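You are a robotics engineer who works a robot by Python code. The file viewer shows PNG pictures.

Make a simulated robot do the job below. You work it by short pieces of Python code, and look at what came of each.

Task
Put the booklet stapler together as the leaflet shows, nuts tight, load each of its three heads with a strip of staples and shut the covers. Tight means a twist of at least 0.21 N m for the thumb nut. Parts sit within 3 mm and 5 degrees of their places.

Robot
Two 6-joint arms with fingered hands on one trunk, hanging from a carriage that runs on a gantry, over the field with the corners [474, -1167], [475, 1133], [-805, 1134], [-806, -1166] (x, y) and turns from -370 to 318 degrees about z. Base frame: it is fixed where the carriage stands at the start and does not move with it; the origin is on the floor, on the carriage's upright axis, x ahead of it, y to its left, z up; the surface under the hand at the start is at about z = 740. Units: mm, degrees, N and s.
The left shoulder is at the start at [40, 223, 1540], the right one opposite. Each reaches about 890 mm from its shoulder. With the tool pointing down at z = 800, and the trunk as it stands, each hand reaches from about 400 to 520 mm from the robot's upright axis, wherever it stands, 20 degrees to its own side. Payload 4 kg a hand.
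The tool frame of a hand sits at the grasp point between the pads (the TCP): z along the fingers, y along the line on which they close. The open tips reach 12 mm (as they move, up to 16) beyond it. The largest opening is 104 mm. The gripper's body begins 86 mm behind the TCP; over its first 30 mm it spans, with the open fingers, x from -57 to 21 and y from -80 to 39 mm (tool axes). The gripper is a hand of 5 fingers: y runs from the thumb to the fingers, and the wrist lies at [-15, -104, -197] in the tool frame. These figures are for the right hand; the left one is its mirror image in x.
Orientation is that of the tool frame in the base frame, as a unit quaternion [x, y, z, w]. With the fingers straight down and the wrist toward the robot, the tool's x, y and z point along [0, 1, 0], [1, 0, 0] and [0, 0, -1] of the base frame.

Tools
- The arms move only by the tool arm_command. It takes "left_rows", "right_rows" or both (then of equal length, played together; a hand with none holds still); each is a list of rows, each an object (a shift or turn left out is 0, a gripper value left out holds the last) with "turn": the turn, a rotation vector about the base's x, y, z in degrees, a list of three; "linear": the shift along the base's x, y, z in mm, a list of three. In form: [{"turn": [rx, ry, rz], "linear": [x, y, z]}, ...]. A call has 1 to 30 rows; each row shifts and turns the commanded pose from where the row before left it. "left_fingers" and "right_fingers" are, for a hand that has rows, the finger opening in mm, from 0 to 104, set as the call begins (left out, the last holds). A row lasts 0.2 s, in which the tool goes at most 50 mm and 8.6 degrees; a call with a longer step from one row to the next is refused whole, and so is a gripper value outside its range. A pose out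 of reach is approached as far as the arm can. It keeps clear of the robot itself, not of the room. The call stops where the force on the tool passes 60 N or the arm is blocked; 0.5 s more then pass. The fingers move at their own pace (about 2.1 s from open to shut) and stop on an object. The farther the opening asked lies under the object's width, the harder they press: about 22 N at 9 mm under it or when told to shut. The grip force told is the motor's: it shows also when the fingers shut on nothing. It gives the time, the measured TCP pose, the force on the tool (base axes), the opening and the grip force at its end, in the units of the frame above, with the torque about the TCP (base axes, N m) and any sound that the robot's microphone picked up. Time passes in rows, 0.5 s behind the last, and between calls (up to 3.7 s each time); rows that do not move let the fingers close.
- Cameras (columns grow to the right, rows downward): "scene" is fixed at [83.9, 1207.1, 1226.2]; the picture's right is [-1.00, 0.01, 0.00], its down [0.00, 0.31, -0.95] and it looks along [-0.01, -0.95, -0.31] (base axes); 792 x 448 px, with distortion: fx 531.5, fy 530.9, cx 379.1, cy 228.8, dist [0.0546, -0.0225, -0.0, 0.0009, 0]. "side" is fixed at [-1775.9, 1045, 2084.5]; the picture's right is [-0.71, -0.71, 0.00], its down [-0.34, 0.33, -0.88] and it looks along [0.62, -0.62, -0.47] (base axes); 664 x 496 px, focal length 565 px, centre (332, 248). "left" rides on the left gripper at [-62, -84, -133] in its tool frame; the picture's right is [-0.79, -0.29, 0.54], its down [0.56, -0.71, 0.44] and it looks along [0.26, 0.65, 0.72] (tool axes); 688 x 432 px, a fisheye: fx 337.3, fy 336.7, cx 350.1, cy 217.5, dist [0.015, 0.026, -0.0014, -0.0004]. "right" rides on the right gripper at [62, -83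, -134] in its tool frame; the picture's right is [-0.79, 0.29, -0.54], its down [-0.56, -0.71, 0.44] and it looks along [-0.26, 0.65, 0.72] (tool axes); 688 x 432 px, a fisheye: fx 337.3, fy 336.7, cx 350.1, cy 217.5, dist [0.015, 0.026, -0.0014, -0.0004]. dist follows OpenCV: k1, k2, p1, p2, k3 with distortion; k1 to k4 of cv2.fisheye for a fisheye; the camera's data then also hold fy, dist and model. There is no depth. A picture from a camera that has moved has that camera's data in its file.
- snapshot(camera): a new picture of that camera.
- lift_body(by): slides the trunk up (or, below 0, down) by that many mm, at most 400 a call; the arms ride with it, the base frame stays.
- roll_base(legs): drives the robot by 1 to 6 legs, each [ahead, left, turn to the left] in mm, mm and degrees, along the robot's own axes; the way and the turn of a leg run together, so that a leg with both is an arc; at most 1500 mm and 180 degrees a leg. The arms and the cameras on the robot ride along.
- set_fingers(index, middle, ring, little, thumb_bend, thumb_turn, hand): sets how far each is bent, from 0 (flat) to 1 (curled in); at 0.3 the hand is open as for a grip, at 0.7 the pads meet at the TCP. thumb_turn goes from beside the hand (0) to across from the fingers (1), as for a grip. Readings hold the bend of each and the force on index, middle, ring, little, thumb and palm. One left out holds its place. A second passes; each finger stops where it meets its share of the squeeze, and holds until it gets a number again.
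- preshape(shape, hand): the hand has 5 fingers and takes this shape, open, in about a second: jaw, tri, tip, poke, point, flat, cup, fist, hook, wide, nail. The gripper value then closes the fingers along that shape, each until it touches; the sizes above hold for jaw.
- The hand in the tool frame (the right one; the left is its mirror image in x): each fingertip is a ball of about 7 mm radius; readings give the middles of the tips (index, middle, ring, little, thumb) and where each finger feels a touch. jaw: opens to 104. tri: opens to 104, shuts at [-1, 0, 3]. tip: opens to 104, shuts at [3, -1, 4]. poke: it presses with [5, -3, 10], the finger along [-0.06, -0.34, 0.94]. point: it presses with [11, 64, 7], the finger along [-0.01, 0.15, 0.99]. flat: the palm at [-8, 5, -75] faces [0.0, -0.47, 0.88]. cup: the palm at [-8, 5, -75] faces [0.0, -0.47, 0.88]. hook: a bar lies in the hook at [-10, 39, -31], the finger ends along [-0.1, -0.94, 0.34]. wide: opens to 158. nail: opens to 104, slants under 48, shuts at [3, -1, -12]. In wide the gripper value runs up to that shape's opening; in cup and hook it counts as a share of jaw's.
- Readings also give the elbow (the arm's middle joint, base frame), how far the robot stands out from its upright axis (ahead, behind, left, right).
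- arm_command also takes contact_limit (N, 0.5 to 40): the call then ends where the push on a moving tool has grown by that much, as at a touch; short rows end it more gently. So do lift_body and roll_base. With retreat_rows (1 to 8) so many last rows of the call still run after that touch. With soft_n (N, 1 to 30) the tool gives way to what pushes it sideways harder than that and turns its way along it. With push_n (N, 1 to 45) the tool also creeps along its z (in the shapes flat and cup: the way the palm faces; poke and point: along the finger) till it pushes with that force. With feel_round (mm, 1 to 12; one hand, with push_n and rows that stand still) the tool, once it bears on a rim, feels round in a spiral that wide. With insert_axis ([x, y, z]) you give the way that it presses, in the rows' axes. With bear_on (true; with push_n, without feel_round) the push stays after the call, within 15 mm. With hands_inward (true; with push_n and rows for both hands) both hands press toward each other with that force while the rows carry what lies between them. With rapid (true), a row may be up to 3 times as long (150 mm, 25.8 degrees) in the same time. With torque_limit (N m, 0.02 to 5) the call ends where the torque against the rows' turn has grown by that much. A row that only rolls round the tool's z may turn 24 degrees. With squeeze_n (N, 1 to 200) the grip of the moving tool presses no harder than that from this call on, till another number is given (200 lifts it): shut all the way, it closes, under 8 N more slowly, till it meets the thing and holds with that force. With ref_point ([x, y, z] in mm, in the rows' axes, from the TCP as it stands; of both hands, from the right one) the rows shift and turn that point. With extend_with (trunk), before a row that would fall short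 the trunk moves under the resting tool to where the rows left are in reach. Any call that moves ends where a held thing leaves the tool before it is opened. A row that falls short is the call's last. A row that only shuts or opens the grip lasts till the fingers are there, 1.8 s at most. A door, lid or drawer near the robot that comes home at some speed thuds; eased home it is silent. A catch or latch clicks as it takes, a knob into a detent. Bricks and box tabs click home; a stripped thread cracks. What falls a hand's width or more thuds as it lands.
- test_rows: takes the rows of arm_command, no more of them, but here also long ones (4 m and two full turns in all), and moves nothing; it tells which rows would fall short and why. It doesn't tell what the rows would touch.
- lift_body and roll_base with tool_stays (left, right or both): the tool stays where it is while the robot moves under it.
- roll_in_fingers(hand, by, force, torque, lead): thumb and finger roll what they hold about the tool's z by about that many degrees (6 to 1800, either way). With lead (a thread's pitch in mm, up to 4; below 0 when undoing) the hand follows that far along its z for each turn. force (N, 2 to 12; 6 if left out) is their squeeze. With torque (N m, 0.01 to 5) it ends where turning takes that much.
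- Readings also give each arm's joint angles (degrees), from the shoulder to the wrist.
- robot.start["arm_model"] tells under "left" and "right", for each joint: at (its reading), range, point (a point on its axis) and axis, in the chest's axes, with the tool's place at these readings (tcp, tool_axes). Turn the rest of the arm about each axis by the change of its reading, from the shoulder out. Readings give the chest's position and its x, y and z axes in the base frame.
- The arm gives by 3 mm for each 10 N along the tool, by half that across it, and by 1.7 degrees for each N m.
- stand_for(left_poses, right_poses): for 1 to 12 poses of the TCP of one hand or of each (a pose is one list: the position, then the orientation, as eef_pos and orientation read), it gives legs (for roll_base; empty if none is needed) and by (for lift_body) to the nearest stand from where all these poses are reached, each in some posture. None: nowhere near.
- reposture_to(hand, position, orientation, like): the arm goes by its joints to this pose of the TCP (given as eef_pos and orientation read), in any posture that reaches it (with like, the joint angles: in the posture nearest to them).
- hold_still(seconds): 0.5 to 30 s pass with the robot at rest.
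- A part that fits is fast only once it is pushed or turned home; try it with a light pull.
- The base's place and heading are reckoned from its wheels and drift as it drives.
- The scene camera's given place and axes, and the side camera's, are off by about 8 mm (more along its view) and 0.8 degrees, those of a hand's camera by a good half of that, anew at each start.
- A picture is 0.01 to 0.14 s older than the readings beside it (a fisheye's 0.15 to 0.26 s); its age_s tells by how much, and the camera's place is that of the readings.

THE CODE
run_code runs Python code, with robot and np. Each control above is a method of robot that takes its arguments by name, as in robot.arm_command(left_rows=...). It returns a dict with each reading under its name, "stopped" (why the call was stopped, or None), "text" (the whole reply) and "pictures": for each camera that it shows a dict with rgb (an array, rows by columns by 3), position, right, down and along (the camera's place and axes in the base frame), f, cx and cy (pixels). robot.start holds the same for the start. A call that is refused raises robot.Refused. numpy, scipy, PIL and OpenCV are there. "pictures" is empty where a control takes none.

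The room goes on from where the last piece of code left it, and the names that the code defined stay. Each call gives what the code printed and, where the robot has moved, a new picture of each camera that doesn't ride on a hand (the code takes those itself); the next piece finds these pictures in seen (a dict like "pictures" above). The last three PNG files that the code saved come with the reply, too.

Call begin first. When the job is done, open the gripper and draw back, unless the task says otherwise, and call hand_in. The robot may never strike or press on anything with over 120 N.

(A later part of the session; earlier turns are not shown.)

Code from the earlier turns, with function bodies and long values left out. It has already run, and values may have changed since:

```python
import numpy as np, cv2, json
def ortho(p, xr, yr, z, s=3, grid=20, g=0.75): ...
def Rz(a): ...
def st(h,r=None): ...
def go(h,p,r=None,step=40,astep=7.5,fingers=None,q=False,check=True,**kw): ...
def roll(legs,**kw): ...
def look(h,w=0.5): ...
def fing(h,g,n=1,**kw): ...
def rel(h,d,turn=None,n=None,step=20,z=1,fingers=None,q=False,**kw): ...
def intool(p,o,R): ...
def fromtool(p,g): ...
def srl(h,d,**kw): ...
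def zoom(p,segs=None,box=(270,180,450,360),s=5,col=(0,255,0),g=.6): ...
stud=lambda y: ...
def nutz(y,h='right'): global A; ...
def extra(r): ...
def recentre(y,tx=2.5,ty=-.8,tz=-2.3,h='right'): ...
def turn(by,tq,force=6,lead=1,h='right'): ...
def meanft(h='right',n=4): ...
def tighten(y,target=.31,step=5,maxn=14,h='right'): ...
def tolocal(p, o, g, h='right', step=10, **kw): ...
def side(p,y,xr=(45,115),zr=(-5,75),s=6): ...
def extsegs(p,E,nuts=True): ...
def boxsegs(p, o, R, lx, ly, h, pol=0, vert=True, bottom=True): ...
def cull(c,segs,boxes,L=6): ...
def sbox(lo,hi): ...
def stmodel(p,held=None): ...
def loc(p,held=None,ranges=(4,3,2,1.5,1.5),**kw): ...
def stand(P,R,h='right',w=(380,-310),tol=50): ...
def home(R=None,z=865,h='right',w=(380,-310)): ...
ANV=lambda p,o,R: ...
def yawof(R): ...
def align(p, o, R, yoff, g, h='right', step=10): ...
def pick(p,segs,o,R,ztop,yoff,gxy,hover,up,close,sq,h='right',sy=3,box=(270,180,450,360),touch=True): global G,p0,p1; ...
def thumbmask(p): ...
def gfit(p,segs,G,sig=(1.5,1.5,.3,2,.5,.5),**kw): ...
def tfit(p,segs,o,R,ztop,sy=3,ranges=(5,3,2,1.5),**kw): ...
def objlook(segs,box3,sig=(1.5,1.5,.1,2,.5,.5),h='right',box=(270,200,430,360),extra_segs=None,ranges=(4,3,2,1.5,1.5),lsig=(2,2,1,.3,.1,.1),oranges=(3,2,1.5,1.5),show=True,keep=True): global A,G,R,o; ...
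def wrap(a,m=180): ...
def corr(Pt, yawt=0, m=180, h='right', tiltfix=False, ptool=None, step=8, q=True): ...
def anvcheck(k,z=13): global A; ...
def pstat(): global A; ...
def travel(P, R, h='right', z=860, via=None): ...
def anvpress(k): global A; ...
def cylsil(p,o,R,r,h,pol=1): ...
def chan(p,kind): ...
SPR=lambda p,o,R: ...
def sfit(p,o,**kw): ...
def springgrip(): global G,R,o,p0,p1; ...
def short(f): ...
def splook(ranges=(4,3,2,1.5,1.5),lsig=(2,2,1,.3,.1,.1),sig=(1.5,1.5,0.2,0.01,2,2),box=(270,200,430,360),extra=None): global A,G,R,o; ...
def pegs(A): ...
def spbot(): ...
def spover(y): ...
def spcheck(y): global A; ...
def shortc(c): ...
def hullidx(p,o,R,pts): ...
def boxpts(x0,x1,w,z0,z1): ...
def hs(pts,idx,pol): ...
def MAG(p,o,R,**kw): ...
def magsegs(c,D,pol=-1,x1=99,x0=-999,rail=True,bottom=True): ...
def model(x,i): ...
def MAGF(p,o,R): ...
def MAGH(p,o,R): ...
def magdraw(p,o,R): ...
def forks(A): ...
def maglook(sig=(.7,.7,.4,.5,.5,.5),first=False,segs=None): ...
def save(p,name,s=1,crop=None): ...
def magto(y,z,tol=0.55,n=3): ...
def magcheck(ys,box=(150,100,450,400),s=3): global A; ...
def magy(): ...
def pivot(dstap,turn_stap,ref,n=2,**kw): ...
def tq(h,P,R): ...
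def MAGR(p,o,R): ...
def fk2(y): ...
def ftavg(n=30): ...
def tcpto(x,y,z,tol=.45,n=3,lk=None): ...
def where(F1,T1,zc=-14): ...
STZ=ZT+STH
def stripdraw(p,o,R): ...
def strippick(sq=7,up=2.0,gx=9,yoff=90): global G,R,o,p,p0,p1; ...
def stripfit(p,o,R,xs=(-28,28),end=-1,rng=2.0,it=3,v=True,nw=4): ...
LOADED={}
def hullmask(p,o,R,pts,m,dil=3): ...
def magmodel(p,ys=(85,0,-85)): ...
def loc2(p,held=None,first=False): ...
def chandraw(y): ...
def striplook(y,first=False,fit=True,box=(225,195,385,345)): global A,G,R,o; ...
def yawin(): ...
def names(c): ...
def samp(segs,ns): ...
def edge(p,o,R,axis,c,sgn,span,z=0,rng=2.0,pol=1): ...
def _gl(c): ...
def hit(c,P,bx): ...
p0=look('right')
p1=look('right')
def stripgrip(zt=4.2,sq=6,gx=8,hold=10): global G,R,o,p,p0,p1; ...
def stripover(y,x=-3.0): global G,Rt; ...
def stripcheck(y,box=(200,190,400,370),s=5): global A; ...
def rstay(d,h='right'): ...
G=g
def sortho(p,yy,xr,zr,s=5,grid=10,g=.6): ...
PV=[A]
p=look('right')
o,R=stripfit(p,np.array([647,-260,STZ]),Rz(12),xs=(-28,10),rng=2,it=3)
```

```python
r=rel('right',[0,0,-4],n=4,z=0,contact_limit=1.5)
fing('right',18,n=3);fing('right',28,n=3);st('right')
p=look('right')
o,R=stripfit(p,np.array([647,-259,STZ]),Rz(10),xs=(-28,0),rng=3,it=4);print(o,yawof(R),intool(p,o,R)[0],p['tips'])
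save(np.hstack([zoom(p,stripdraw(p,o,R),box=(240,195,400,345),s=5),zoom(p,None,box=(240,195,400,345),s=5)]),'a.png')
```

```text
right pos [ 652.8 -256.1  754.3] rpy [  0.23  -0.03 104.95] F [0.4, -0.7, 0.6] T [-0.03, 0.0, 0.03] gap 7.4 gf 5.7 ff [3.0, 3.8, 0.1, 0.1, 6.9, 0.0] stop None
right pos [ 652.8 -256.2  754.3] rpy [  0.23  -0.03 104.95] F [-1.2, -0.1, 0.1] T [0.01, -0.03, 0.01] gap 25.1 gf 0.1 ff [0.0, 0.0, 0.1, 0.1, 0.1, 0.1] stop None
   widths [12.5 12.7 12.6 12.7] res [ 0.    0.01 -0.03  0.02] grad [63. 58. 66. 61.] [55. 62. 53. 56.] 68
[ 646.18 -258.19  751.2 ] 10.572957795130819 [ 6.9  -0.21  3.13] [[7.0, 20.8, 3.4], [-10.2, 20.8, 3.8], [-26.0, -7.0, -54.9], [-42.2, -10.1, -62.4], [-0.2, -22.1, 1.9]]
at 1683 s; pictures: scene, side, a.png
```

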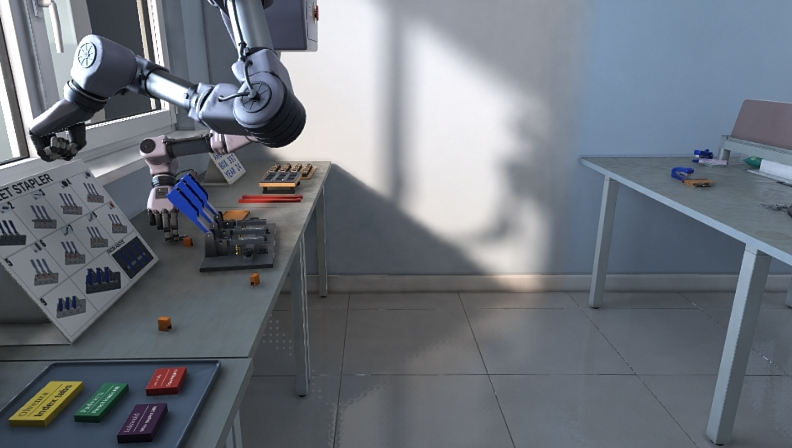

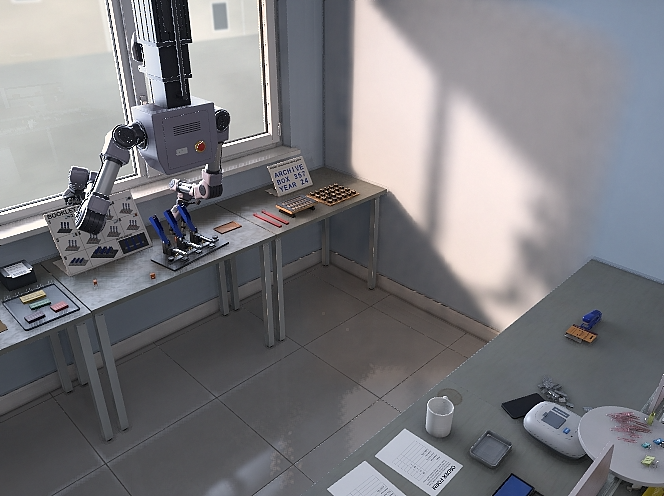

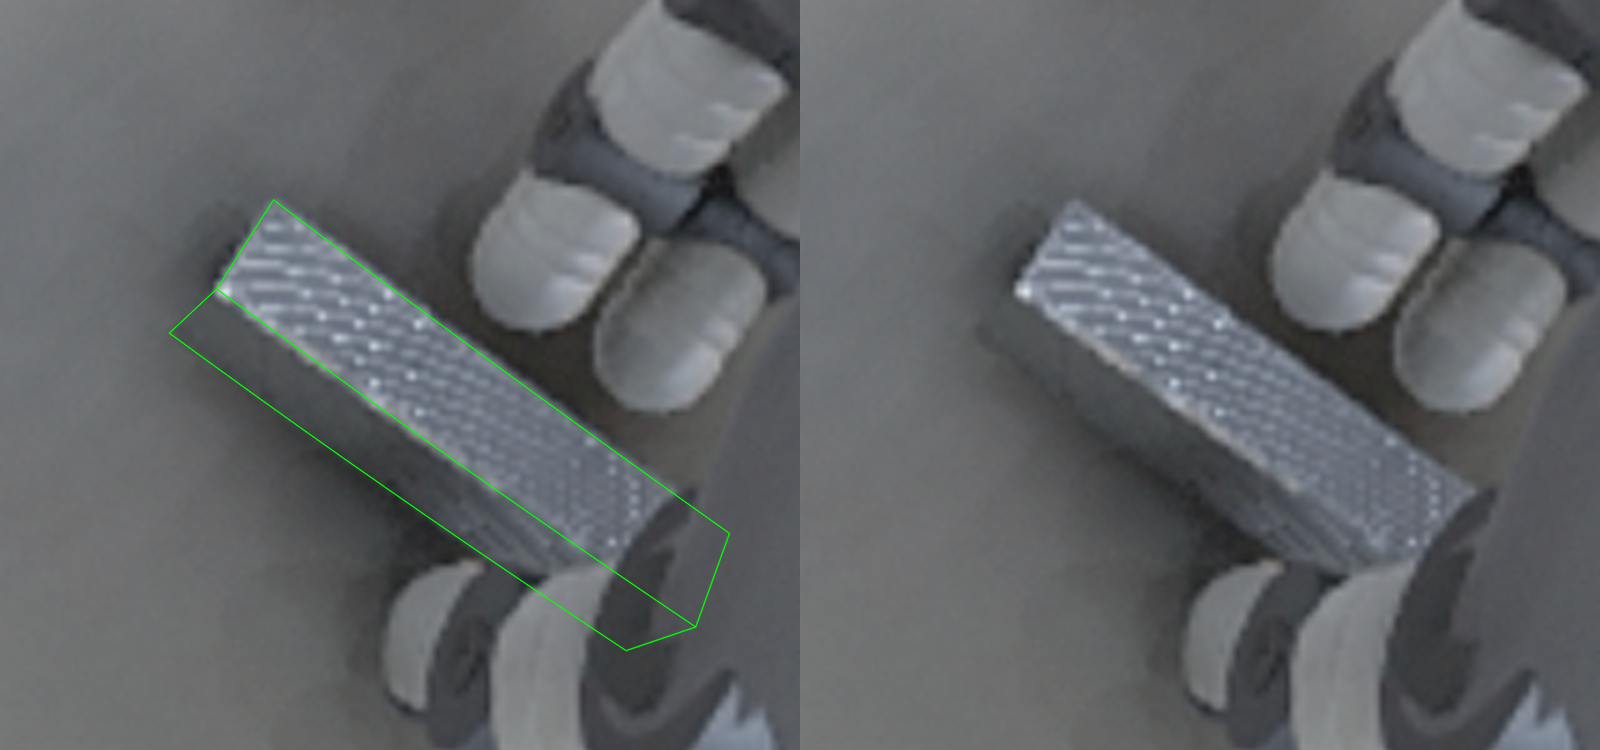

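```python
def closecheck(hold=3,sq=6):
    global p0,p1,o,R,G
    fing('right',0,n=5,squeeze_n=sq); st('right')
    p0=look('right'); o,R=stripfit(p0,o,R,xs=(-28,-5),rng=3,it=4); G=intool(p0,o,R); print('gripped',G[0],yawof(R),p0['tips'])
    b=zoom(p0,stripdraw(p0,o,R),box=(250,205,390,335),s=4)
    rel('right',[0,0,4],n=4)
    robot.hold_still(seconds=hold)
    p1=look('right'); o,R=stripfit(p1,*fromtool(p1,G),xs=(-28,-5)); print('later',intool(p1,o,R)[0],yawof(R)); st('right')
    save(np.hstack([b,zoom(p1,stripdraw(p1,o,R),box=(250,205,390,335),s=4),zoom(p1,None,box=(250,205,390,335),s=4)]),'a.png')
closecheck()
```

```text
right pos [ 652.8 -256.2  754.3] rpy [  0.23  -0.03 104.95] F [0.1, -0.1, -0.8] T [0.03, 0.01, -0.04] gap 5.3 gf 6.0 ff [3.8, 3.5, 0.0, 0.1, 7.4, 0.1] stop None
   widths [12.5 12.6 12.5 12.5] res [ 0.02 -0.03  0.01  0.  ] grad [51. 65. 52. 49.] [48. 48. 46. 21.] 64
gripped [ 6.42 -0.89  3.13] 11.469761300552971 [[6.3, 10.5, 4.2], [-10.2, 10.5, 6.0], [-26.7, -4.7, -64.3], [-43.1, -6.8, -70.3], [0.1, -12.5, 3.0]]
right pos [ 653.2 -256.   759.2] rpy [  0.23  -0.03 104.95] F [0.4, 0.2, 0.7] T [0.0, 0.02, -0.01] gap 5.3 gf 6.0 ff [3.7, 3.5, 0.0, 0.0, 7.3, 0.0] stop None
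   widths [12.5 12.5 12.4 12.4] res [-0.01 -0.    0.05 -0.03] grad [50. 60. 39. 47.] [45. 45. 47. 21.] 62
later [ 6.42 -0.86  3.13] 11.569406134488764
right pos [ 653.2 -256.   759.2] rpy [  0.23  -0.03 104.95] F [-0.1, -0.9, -0.1] T [0.05, 0.0, 0.03] gap 5.3 gf 6.4 ff [3.8, 3.5, 0.0, 0.1, 7.2, 0.0] stop None
at 1690 s; pictures: scene, side, a.png
```

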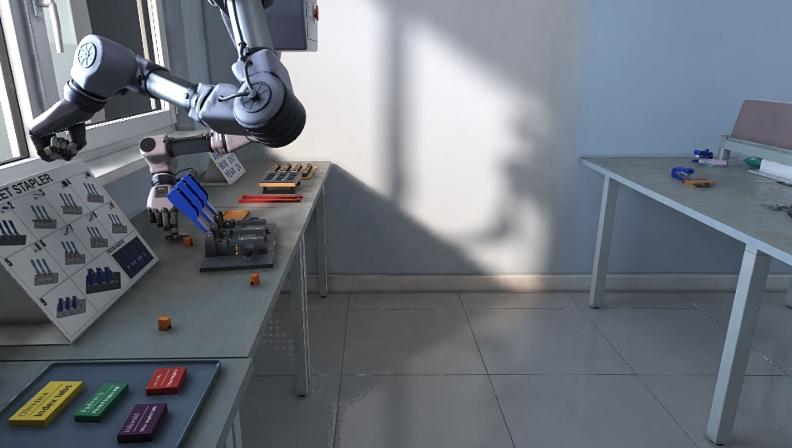

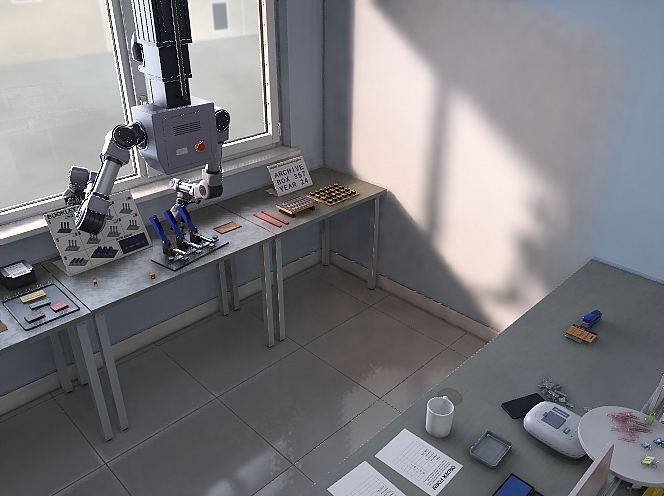

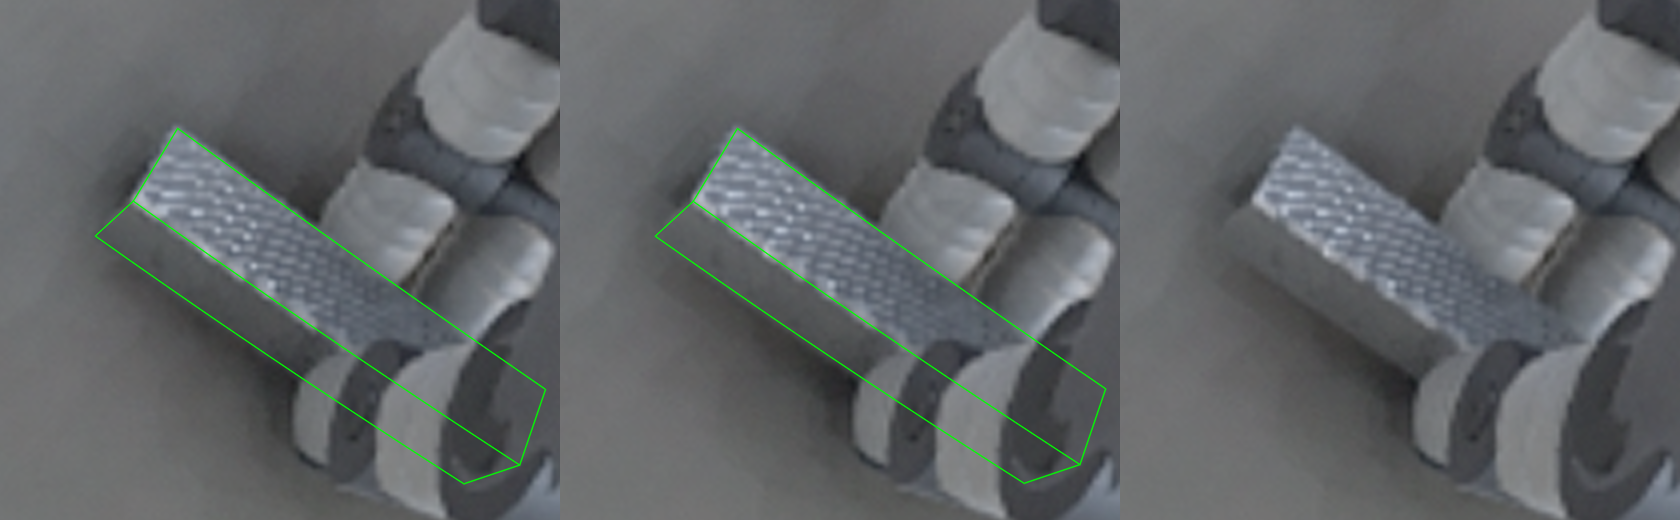

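```python
rel('right',[18,0,16],n=4)
go('right',[672,-420,790],step=20);go('right',[660,-428,865])
roll([[-230,0,0]]);st('right')
p=look('right');o,R=stripfit(p,*fromtool(p,G),xs=(-28,-5));print(intool(p,o,R)[0])
stripover(-85)
```

```text
right pos [ 670.3 -254.7  776. ] rpy [  0.23  -0.03 104.95] F [0.4, 0.5, -0.6] T [0.01, -0.01, 0.02] gap 3.7 gf 6.2 ff [4.0, 3.2, 0.1, 0.0, 7.3, 0.0] stop None
right pos [ 673.2 -420.5  790.5] rpy [  0.23  -0.03 104.95] F [-0.4, -0.4, -0.2] T [0.01, 0.02, 0.0] gap 3.8 gf 6.3 ff [3.8, 3.5, 0.0, 0.1, 7.2, 0.0] stop None
right pos [ 659.7 -427.2  863.2] rpy [  0.11  -0.01 104.95] F [0.0, 0.4, -0.1] T [-0.01, 0.01, 0.01] gap 3.7 gf 6.0 ff [3.6, 3.5, 0.0, 0.1, 7.2, 0.0] stop None
base [83.8, -117.9, -0.2] None
right pos [ 432.9 -428.4  863.9] rpy [  0.23  -0.03 104.93] F [0.0, -0.5, -0.7] T [-0.03, -0.01, -0.01] gap 3.7 gf 5.8 ff [3.8, 3.5, 0.1, 0.0, 7.3, 0.0] stop None
   widths [12.3 12.2 12.3 12.1] res [ 0.03 -0.02 -0.07  0.14] grad [101.  89.  79.  50.] [36. 42. 48. 42.] 54
[ 6.64 -1.22  3.13]
base [83.7, -65.3, -0.0] None
right pos [ 434.  -273.5  830.5] rpy [ -0.37  -0.19 101.93] F [-0.3, -0.1, -1.5] T [0.06, -0.02, 0.0] gap 4.0 gf 6.5 ff [4.0, 2.9, 0.0, 0.1, 6.9, 0.0] stop None
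strip [ -2.19 -83.11  74.44] [ 2.14 -0.57  0.45] in tool [ 6.94 -1.18  3.13] tcp [  4.65 -81.53  77.61] corr [-2.03 -1.49  1.9  -0.32] F [-0.32, 0.46, 0.17] [3.9, 2.9, 0.0, 0.1, 6.8, 0.0]
strip [ -4.01 -87.36  55.16] [-1.06 -0.35  0.17] in tool [ 6.94 -1.41  3.13] tcp [  2.9  -85.83  58.3 ] corr [-0.95 -1.19 -0.1   0.02] F [0.39, 0.09, -0.18] [4.0, 3.0, 0.0, 0.1, 6.9, 0.0]
strip [ -2.28 -83.52  53.14] [ 1.49 -0.34  0.25] in tool [ 6.74 -1.17  3.13] tcp [  4.4  -82.12  56.29] corr [-1.47 -0.69 -0.79 -0.07] F [0.02, -0.46, 0.0] [3.8, 2.9, 0.0, 0.0, 6.9, 0.1]
strip [ -2.53 -85.91  54.2 ] [-1.2  -0.43  0.17] in tool [ 6.75 -1.45  3.13] tcp [  4.19 -84.41  57.35] corr [-0.41 -0.29 -0.25 -0.08] F [0.13, -0.16, -0.06] [4.0, 2.8, 0.0, 0.0, 6.9, 0.1]
strip [ -3.11 -85.64  54.68] [ 0.12 -0.39  0.13] in tool [ 6.95 -1.43  3.13] tcp [  3.78 -84.03  57.84] corr [-0.45 -0.41 -0.43 -0.06] F [0.06, -0.07, -0.42] [4.1, 2.8, 0.1, 0.1, 6.9, 0.0]
at 1707 s; pictures: scene, side, a.png
```

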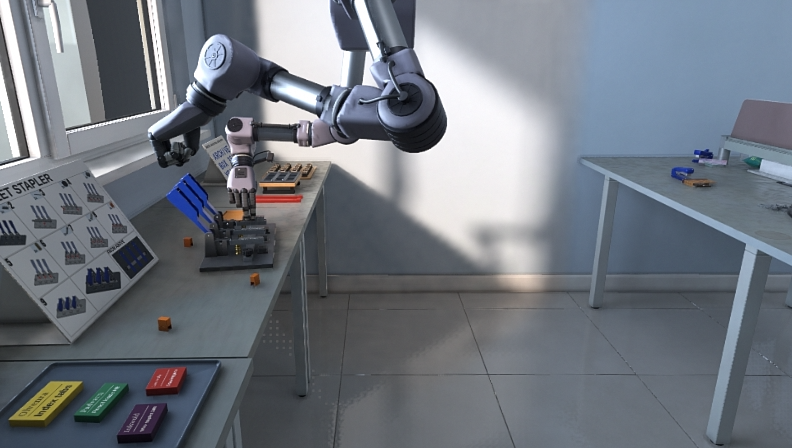

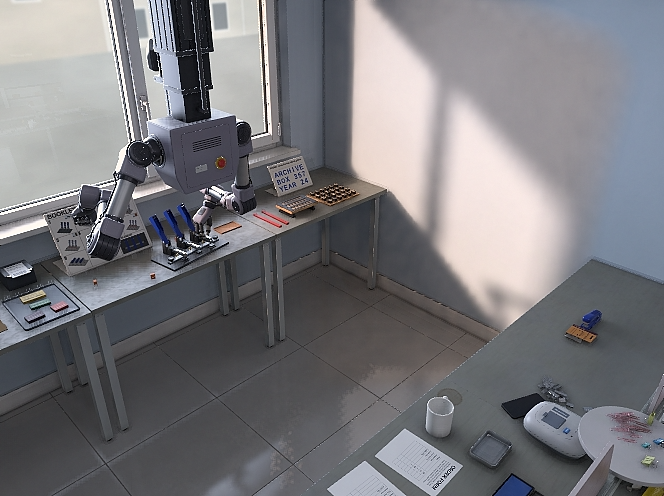

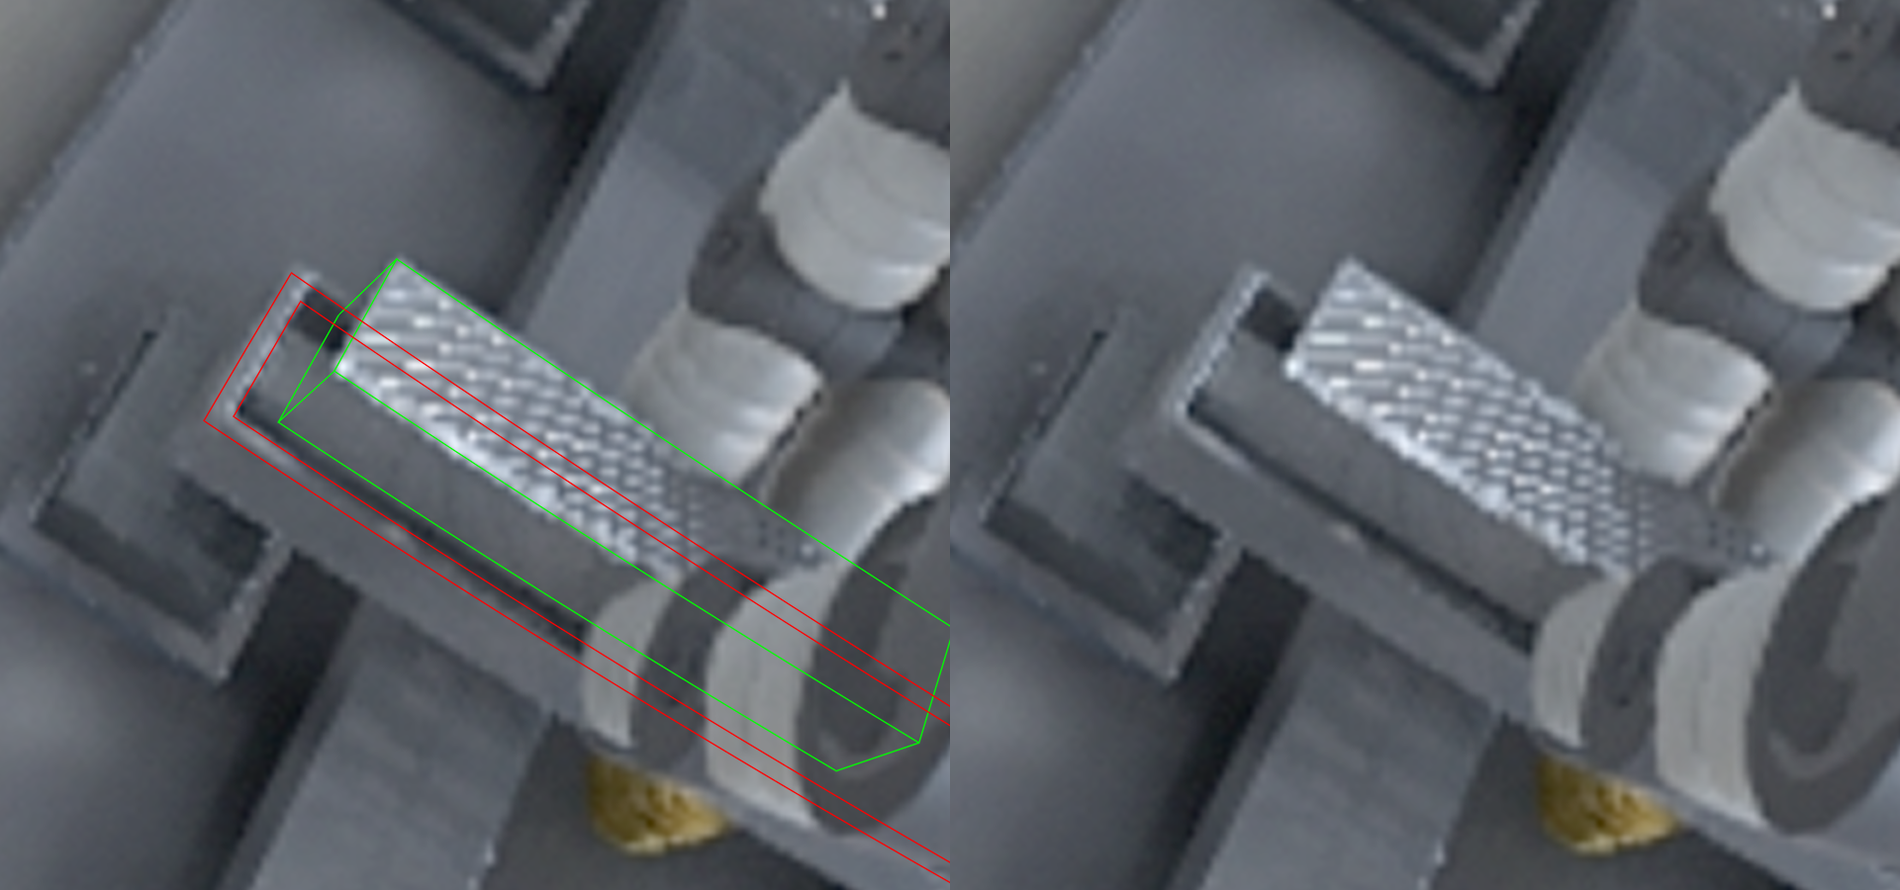

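```python
srl('right',[0,0.6,-1.5],n=2,q=True)
r=srl('right',[0,0,-9],n=12,contact_limit=1.5)
g=striplook(-85)
```

```text
>> stopped in row 9 (right hand): the force on the tool changed by as much as was asked; the commanded pose now lies on the row's line, as far along as the tool got
right pos [ 433.4 -274.   802.5] rpy [ -0.12  -0.1  100.33] F [-0.1, 0.6, 1.3] T [0.0, -0.04, 0.04] gap 3.9 gf 6.3 ff [3.8, 3.1, 0.0, 0.0, 7.5, 0.0] stop stopped in row 9 (right hand): the force on the tool changed by as much as was asked; the commanded pose now lies on the row's line, as far along as the tool got
strip [ -3.59 -85.63  48.34] [ 1.42 -0.39  0.11] in tool [ 6.95 -1.58  3.13] tcp [  3.31 -83.86  51.49] corr [-1.46  0.59  0.11  0.04] F [0.31, -0.22, 0.66] [4.5, 3.0, 0.1, 0.0, 7.7, 0.0]
at 1710 s; pictures: scene, side, a.png
```

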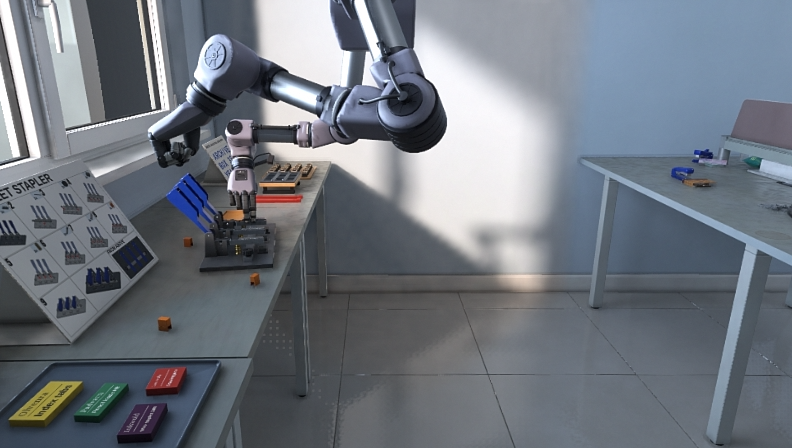

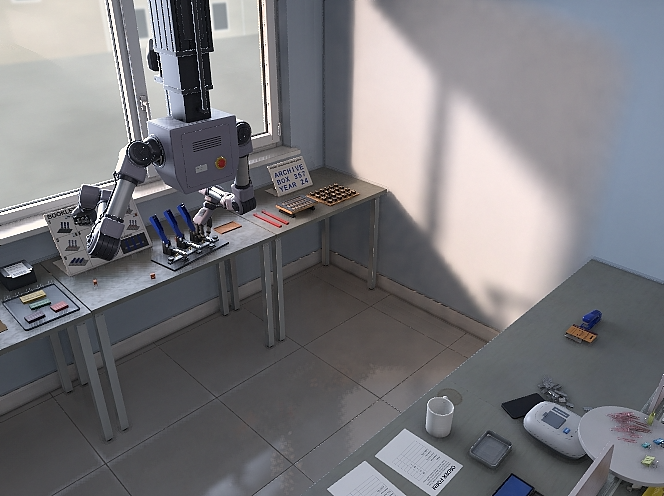

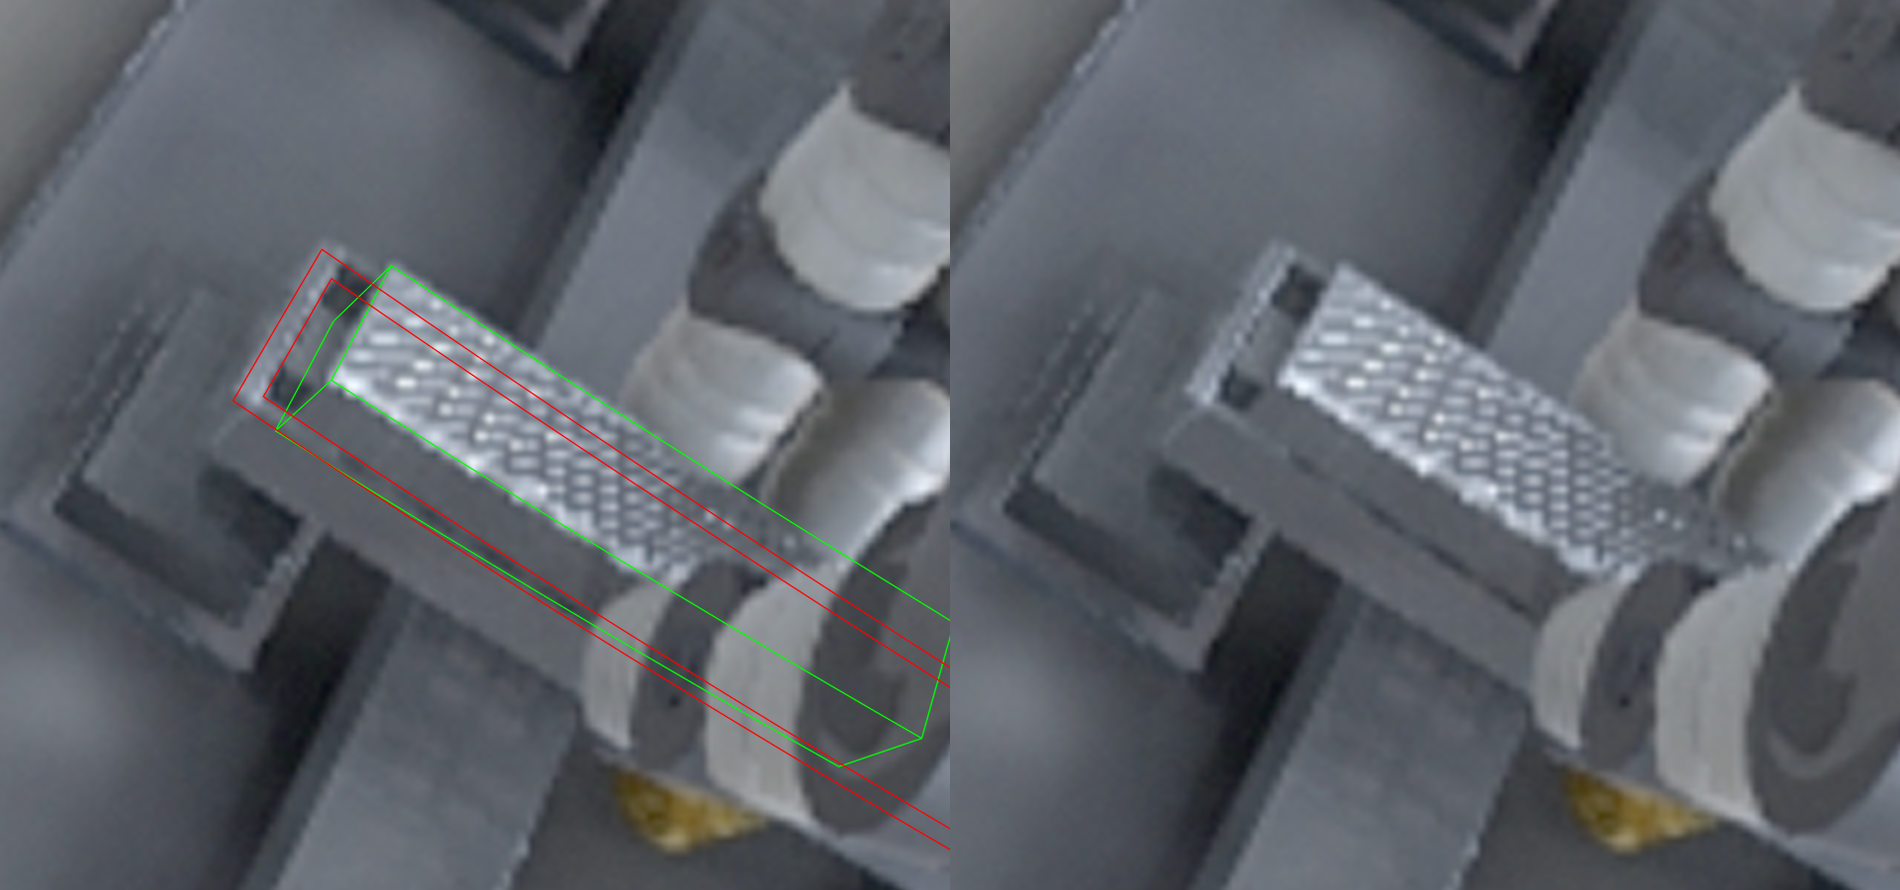

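```python
G=g
r=srl('right',[-7,0,0.3],n=10,contact_limit=1.5)
g=striplook(-85)
```

```text
>> stopped in row 5 (right hand): the force on the tool changed by as much as was asked; the commanded pose now lies on the row's line, as far along as the tool got
right pos [ 432.  -274.7  802. ] rpy [ -0.13  -0.22 100.21] F [-1.0, 0.5, 0.7] T [0.03, 0.02, -0.02] gap 5.7 gf 5.8 ff [4.5, 3.6, 0.0, 0.1, 7.3, 0.0] stop stopped in row 5 (right hand): the force on the tool changed by as much as was asked; the commanded pose now lies on the row's line, as far along as the tool got
strip [ -4.08 -84.74  48.12] [-0.38 -0.38  0.21] in tool [ 6.15 -0.85  3.12] tcp [  2.04 -83.74  51.27] corr [-1.48  0.07 -0.26 -0.08] F [-0.5, 0.09, 0.9] [4.4, 3.5, 0.0, 0.0, 7.3, 0.0]
at 1712 s; pictures: scene, side, a.png
```

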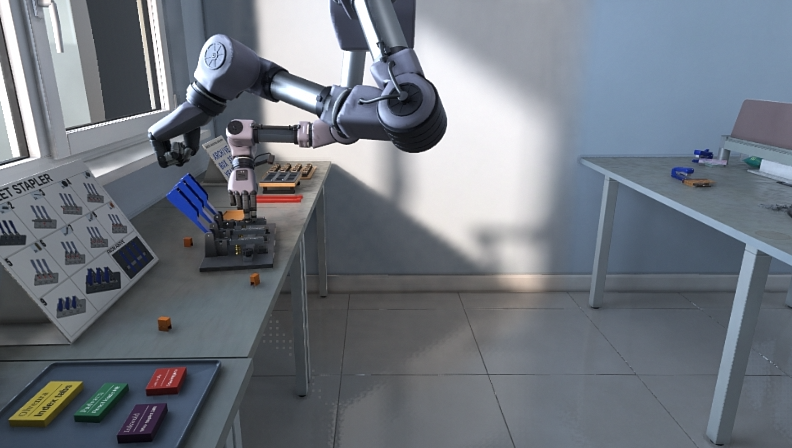

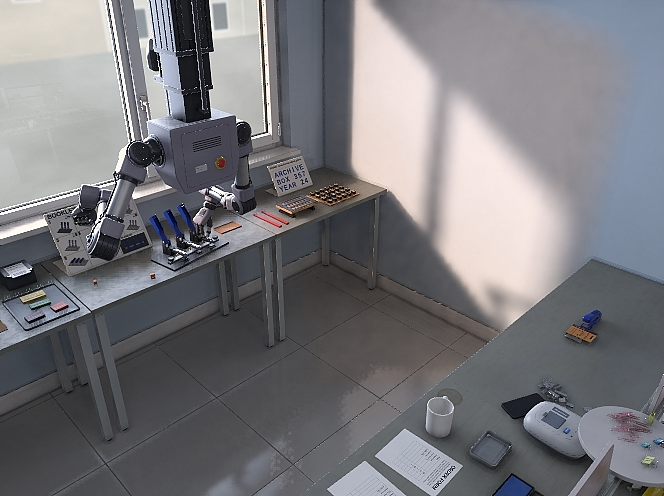

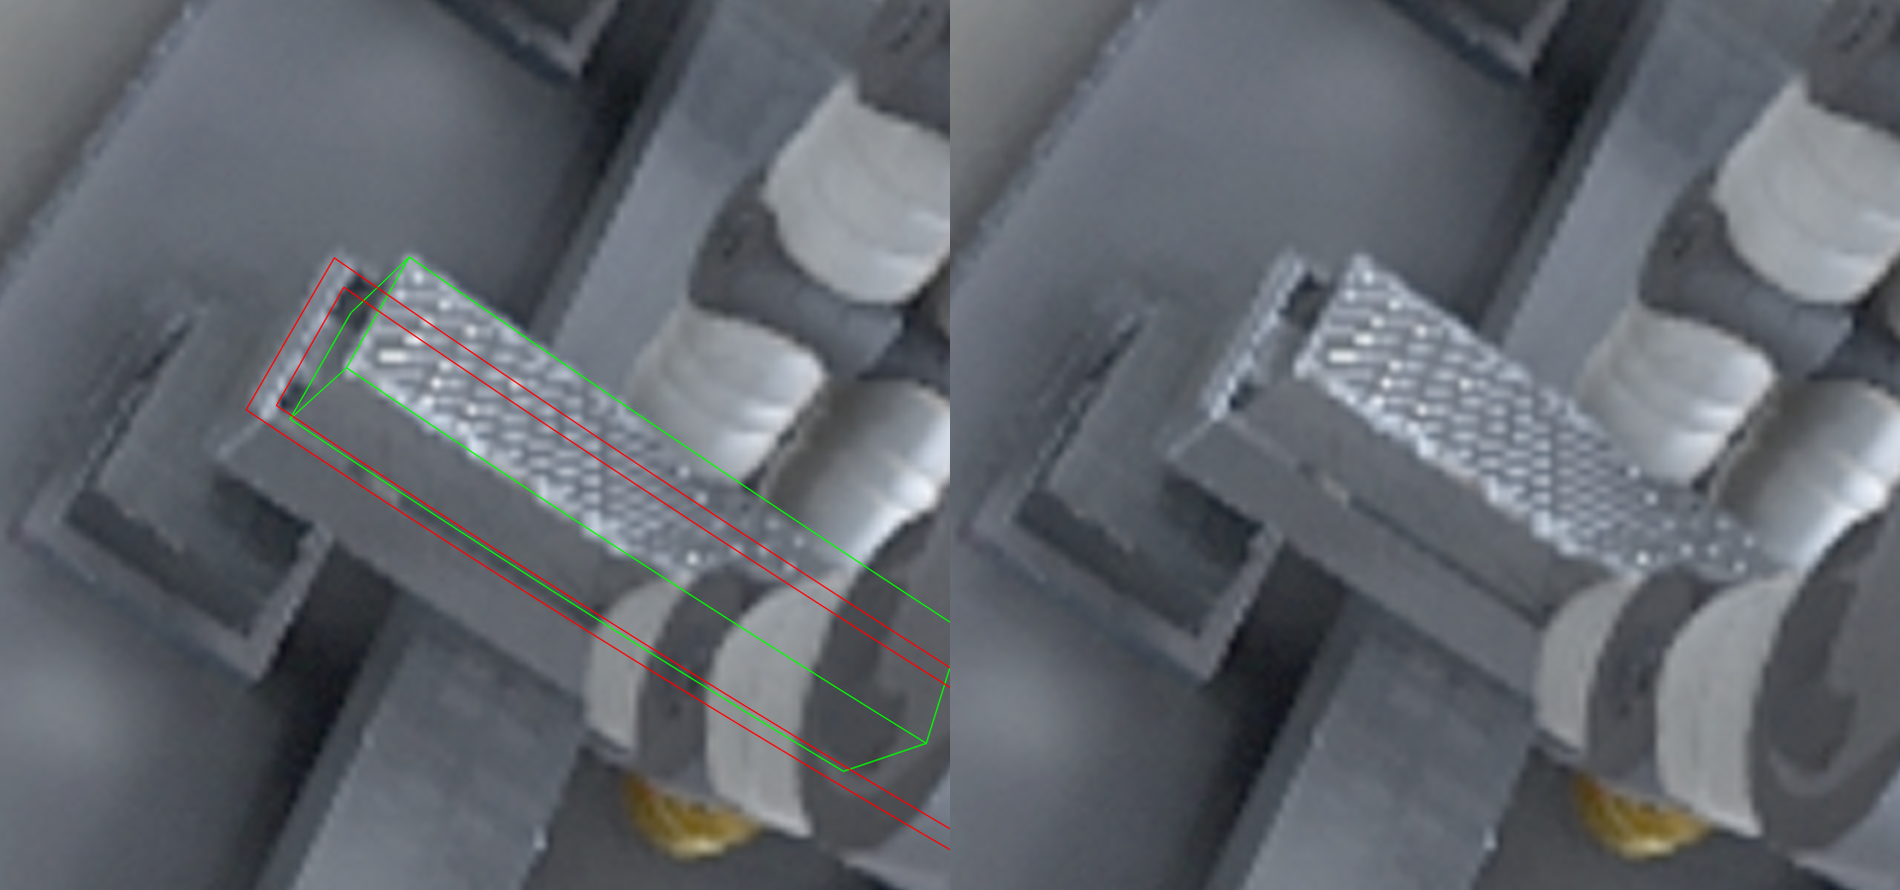

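```python
G=g
srl('right',[0,0,0.9],n=1,q=True)
r=srl('right',[-5,0,0],n=7,contact_limit=2.0)
g=striplook(-85)
```

```text
>> stopped in row 6 (right hand): the force on the tool changed by as much as was asked; the commanded pose now lies on the row's line, as far along as the tool got
right pos [ 430.4 -274.8  803.1] rpy [ -0.12  -0.1  100.33] F [1.2, 0.7, 0.2] T [-0.01, -0.03, 0.0] gap 6.0 gf 5.7 ff [3.8, 3.3, 0.1, 0.0, 7.4, 0.0] stop stopped in row 6 (right hand): the force on the tool changed by as much as was asked; the commanded pose now lies on the row's line, as far along as the tool got
strip [ -6.24 -84.68  49.19] [-0.04 -0.39  0.12] in tool [ 6.07 -1.38  3.12] tcp [ -0.22 -83.14  52.33] corr [-0.96 -0.09 -0.63  0.04] F [0.57, -0.52, 0.55] [3.5, 2.9, 0.0, 0.1, 8.1, 0.0]
at 1716 s; pictures: scene, side, a.png
```

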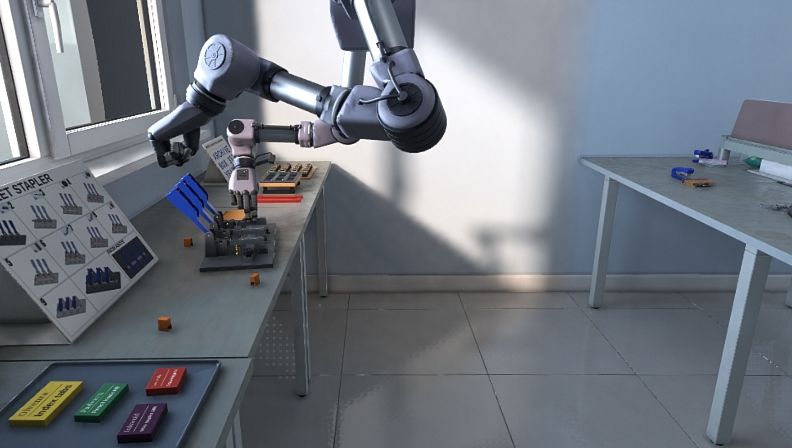

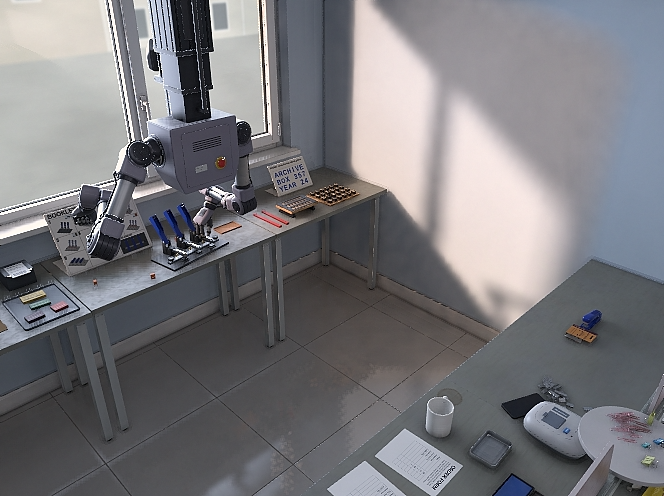

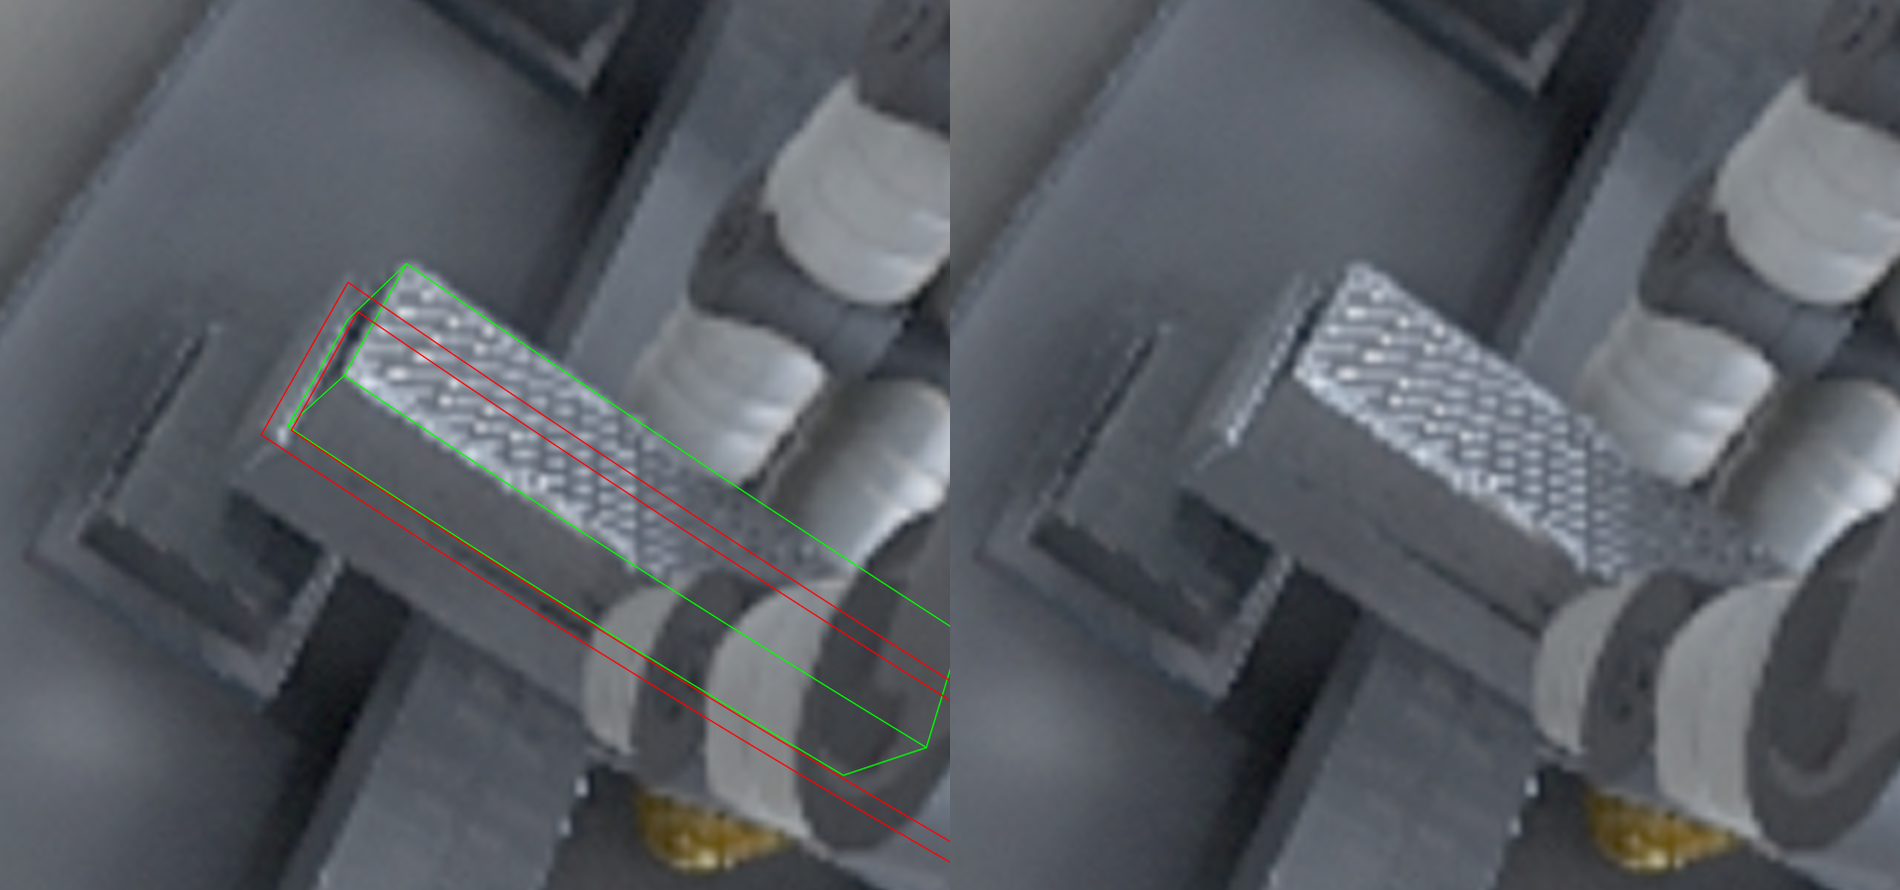

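```python
r=srl('right',[0.3,0,-4],n=6,contact_limit=1.5)
fing('right',24,n=4);st('right')
rel('right',[0,0,40],n=6)
LOADED[-85]=-40
stripcheck(-85)
```

```text
>> stopped in row 5 (right hand): the force on the tool changed by as much as was asked; the commanded pose now lies on the row's line, as far along as the tool got
right pos [ 430.8 -273.9  801.8] rpy [ -0.12  -0.1  100.33] F [1.3, -0.2, 0.9] T [-0.01, 0.01, 0.01] gap 6.3 gf 6.3 ff [4.0, 3.4, 0.0, 0.0, 7.5, 0.0] stop stopped in row 5 (right hand): the force on the tool changed by as much as was asked; the commanded pose now lies on the row's line, as far along as the tool got
right pos [ 429.1 -273.3  802.2] rpy [ -0.12  -0.1  100.21] F [-0.2, -0.3, -0.4] T [-0.01, 0.02, 0.02] gap 22.2 gf 0.0 ff [0.1, 0.0, 0.0, 0.1, 0.1, 0.0] stop None
right pos [ 431.4 -274.7  840.7] rpy [ -0.12  -0.1  100.21] F [0.7, -0.8, 0.3] T [-0.02, -0.01, 0.0] gap 22.2 gf 0.0 ff [0.0, 0.1, 0.0, 0.0, 0.1, 0.0] stop None
   widths [12.4 12.7 12.9 12.7] res [ 0.05 -0.09  0.01  0.02] grad [ 82. 102. 102.  69.] [86. 94. 66. 39.] 59
strip [ -5.08 -84.73  41.  ] [-0.72  0.    0.  ]
at 1721 s; pictures: scene, side, b.png
```

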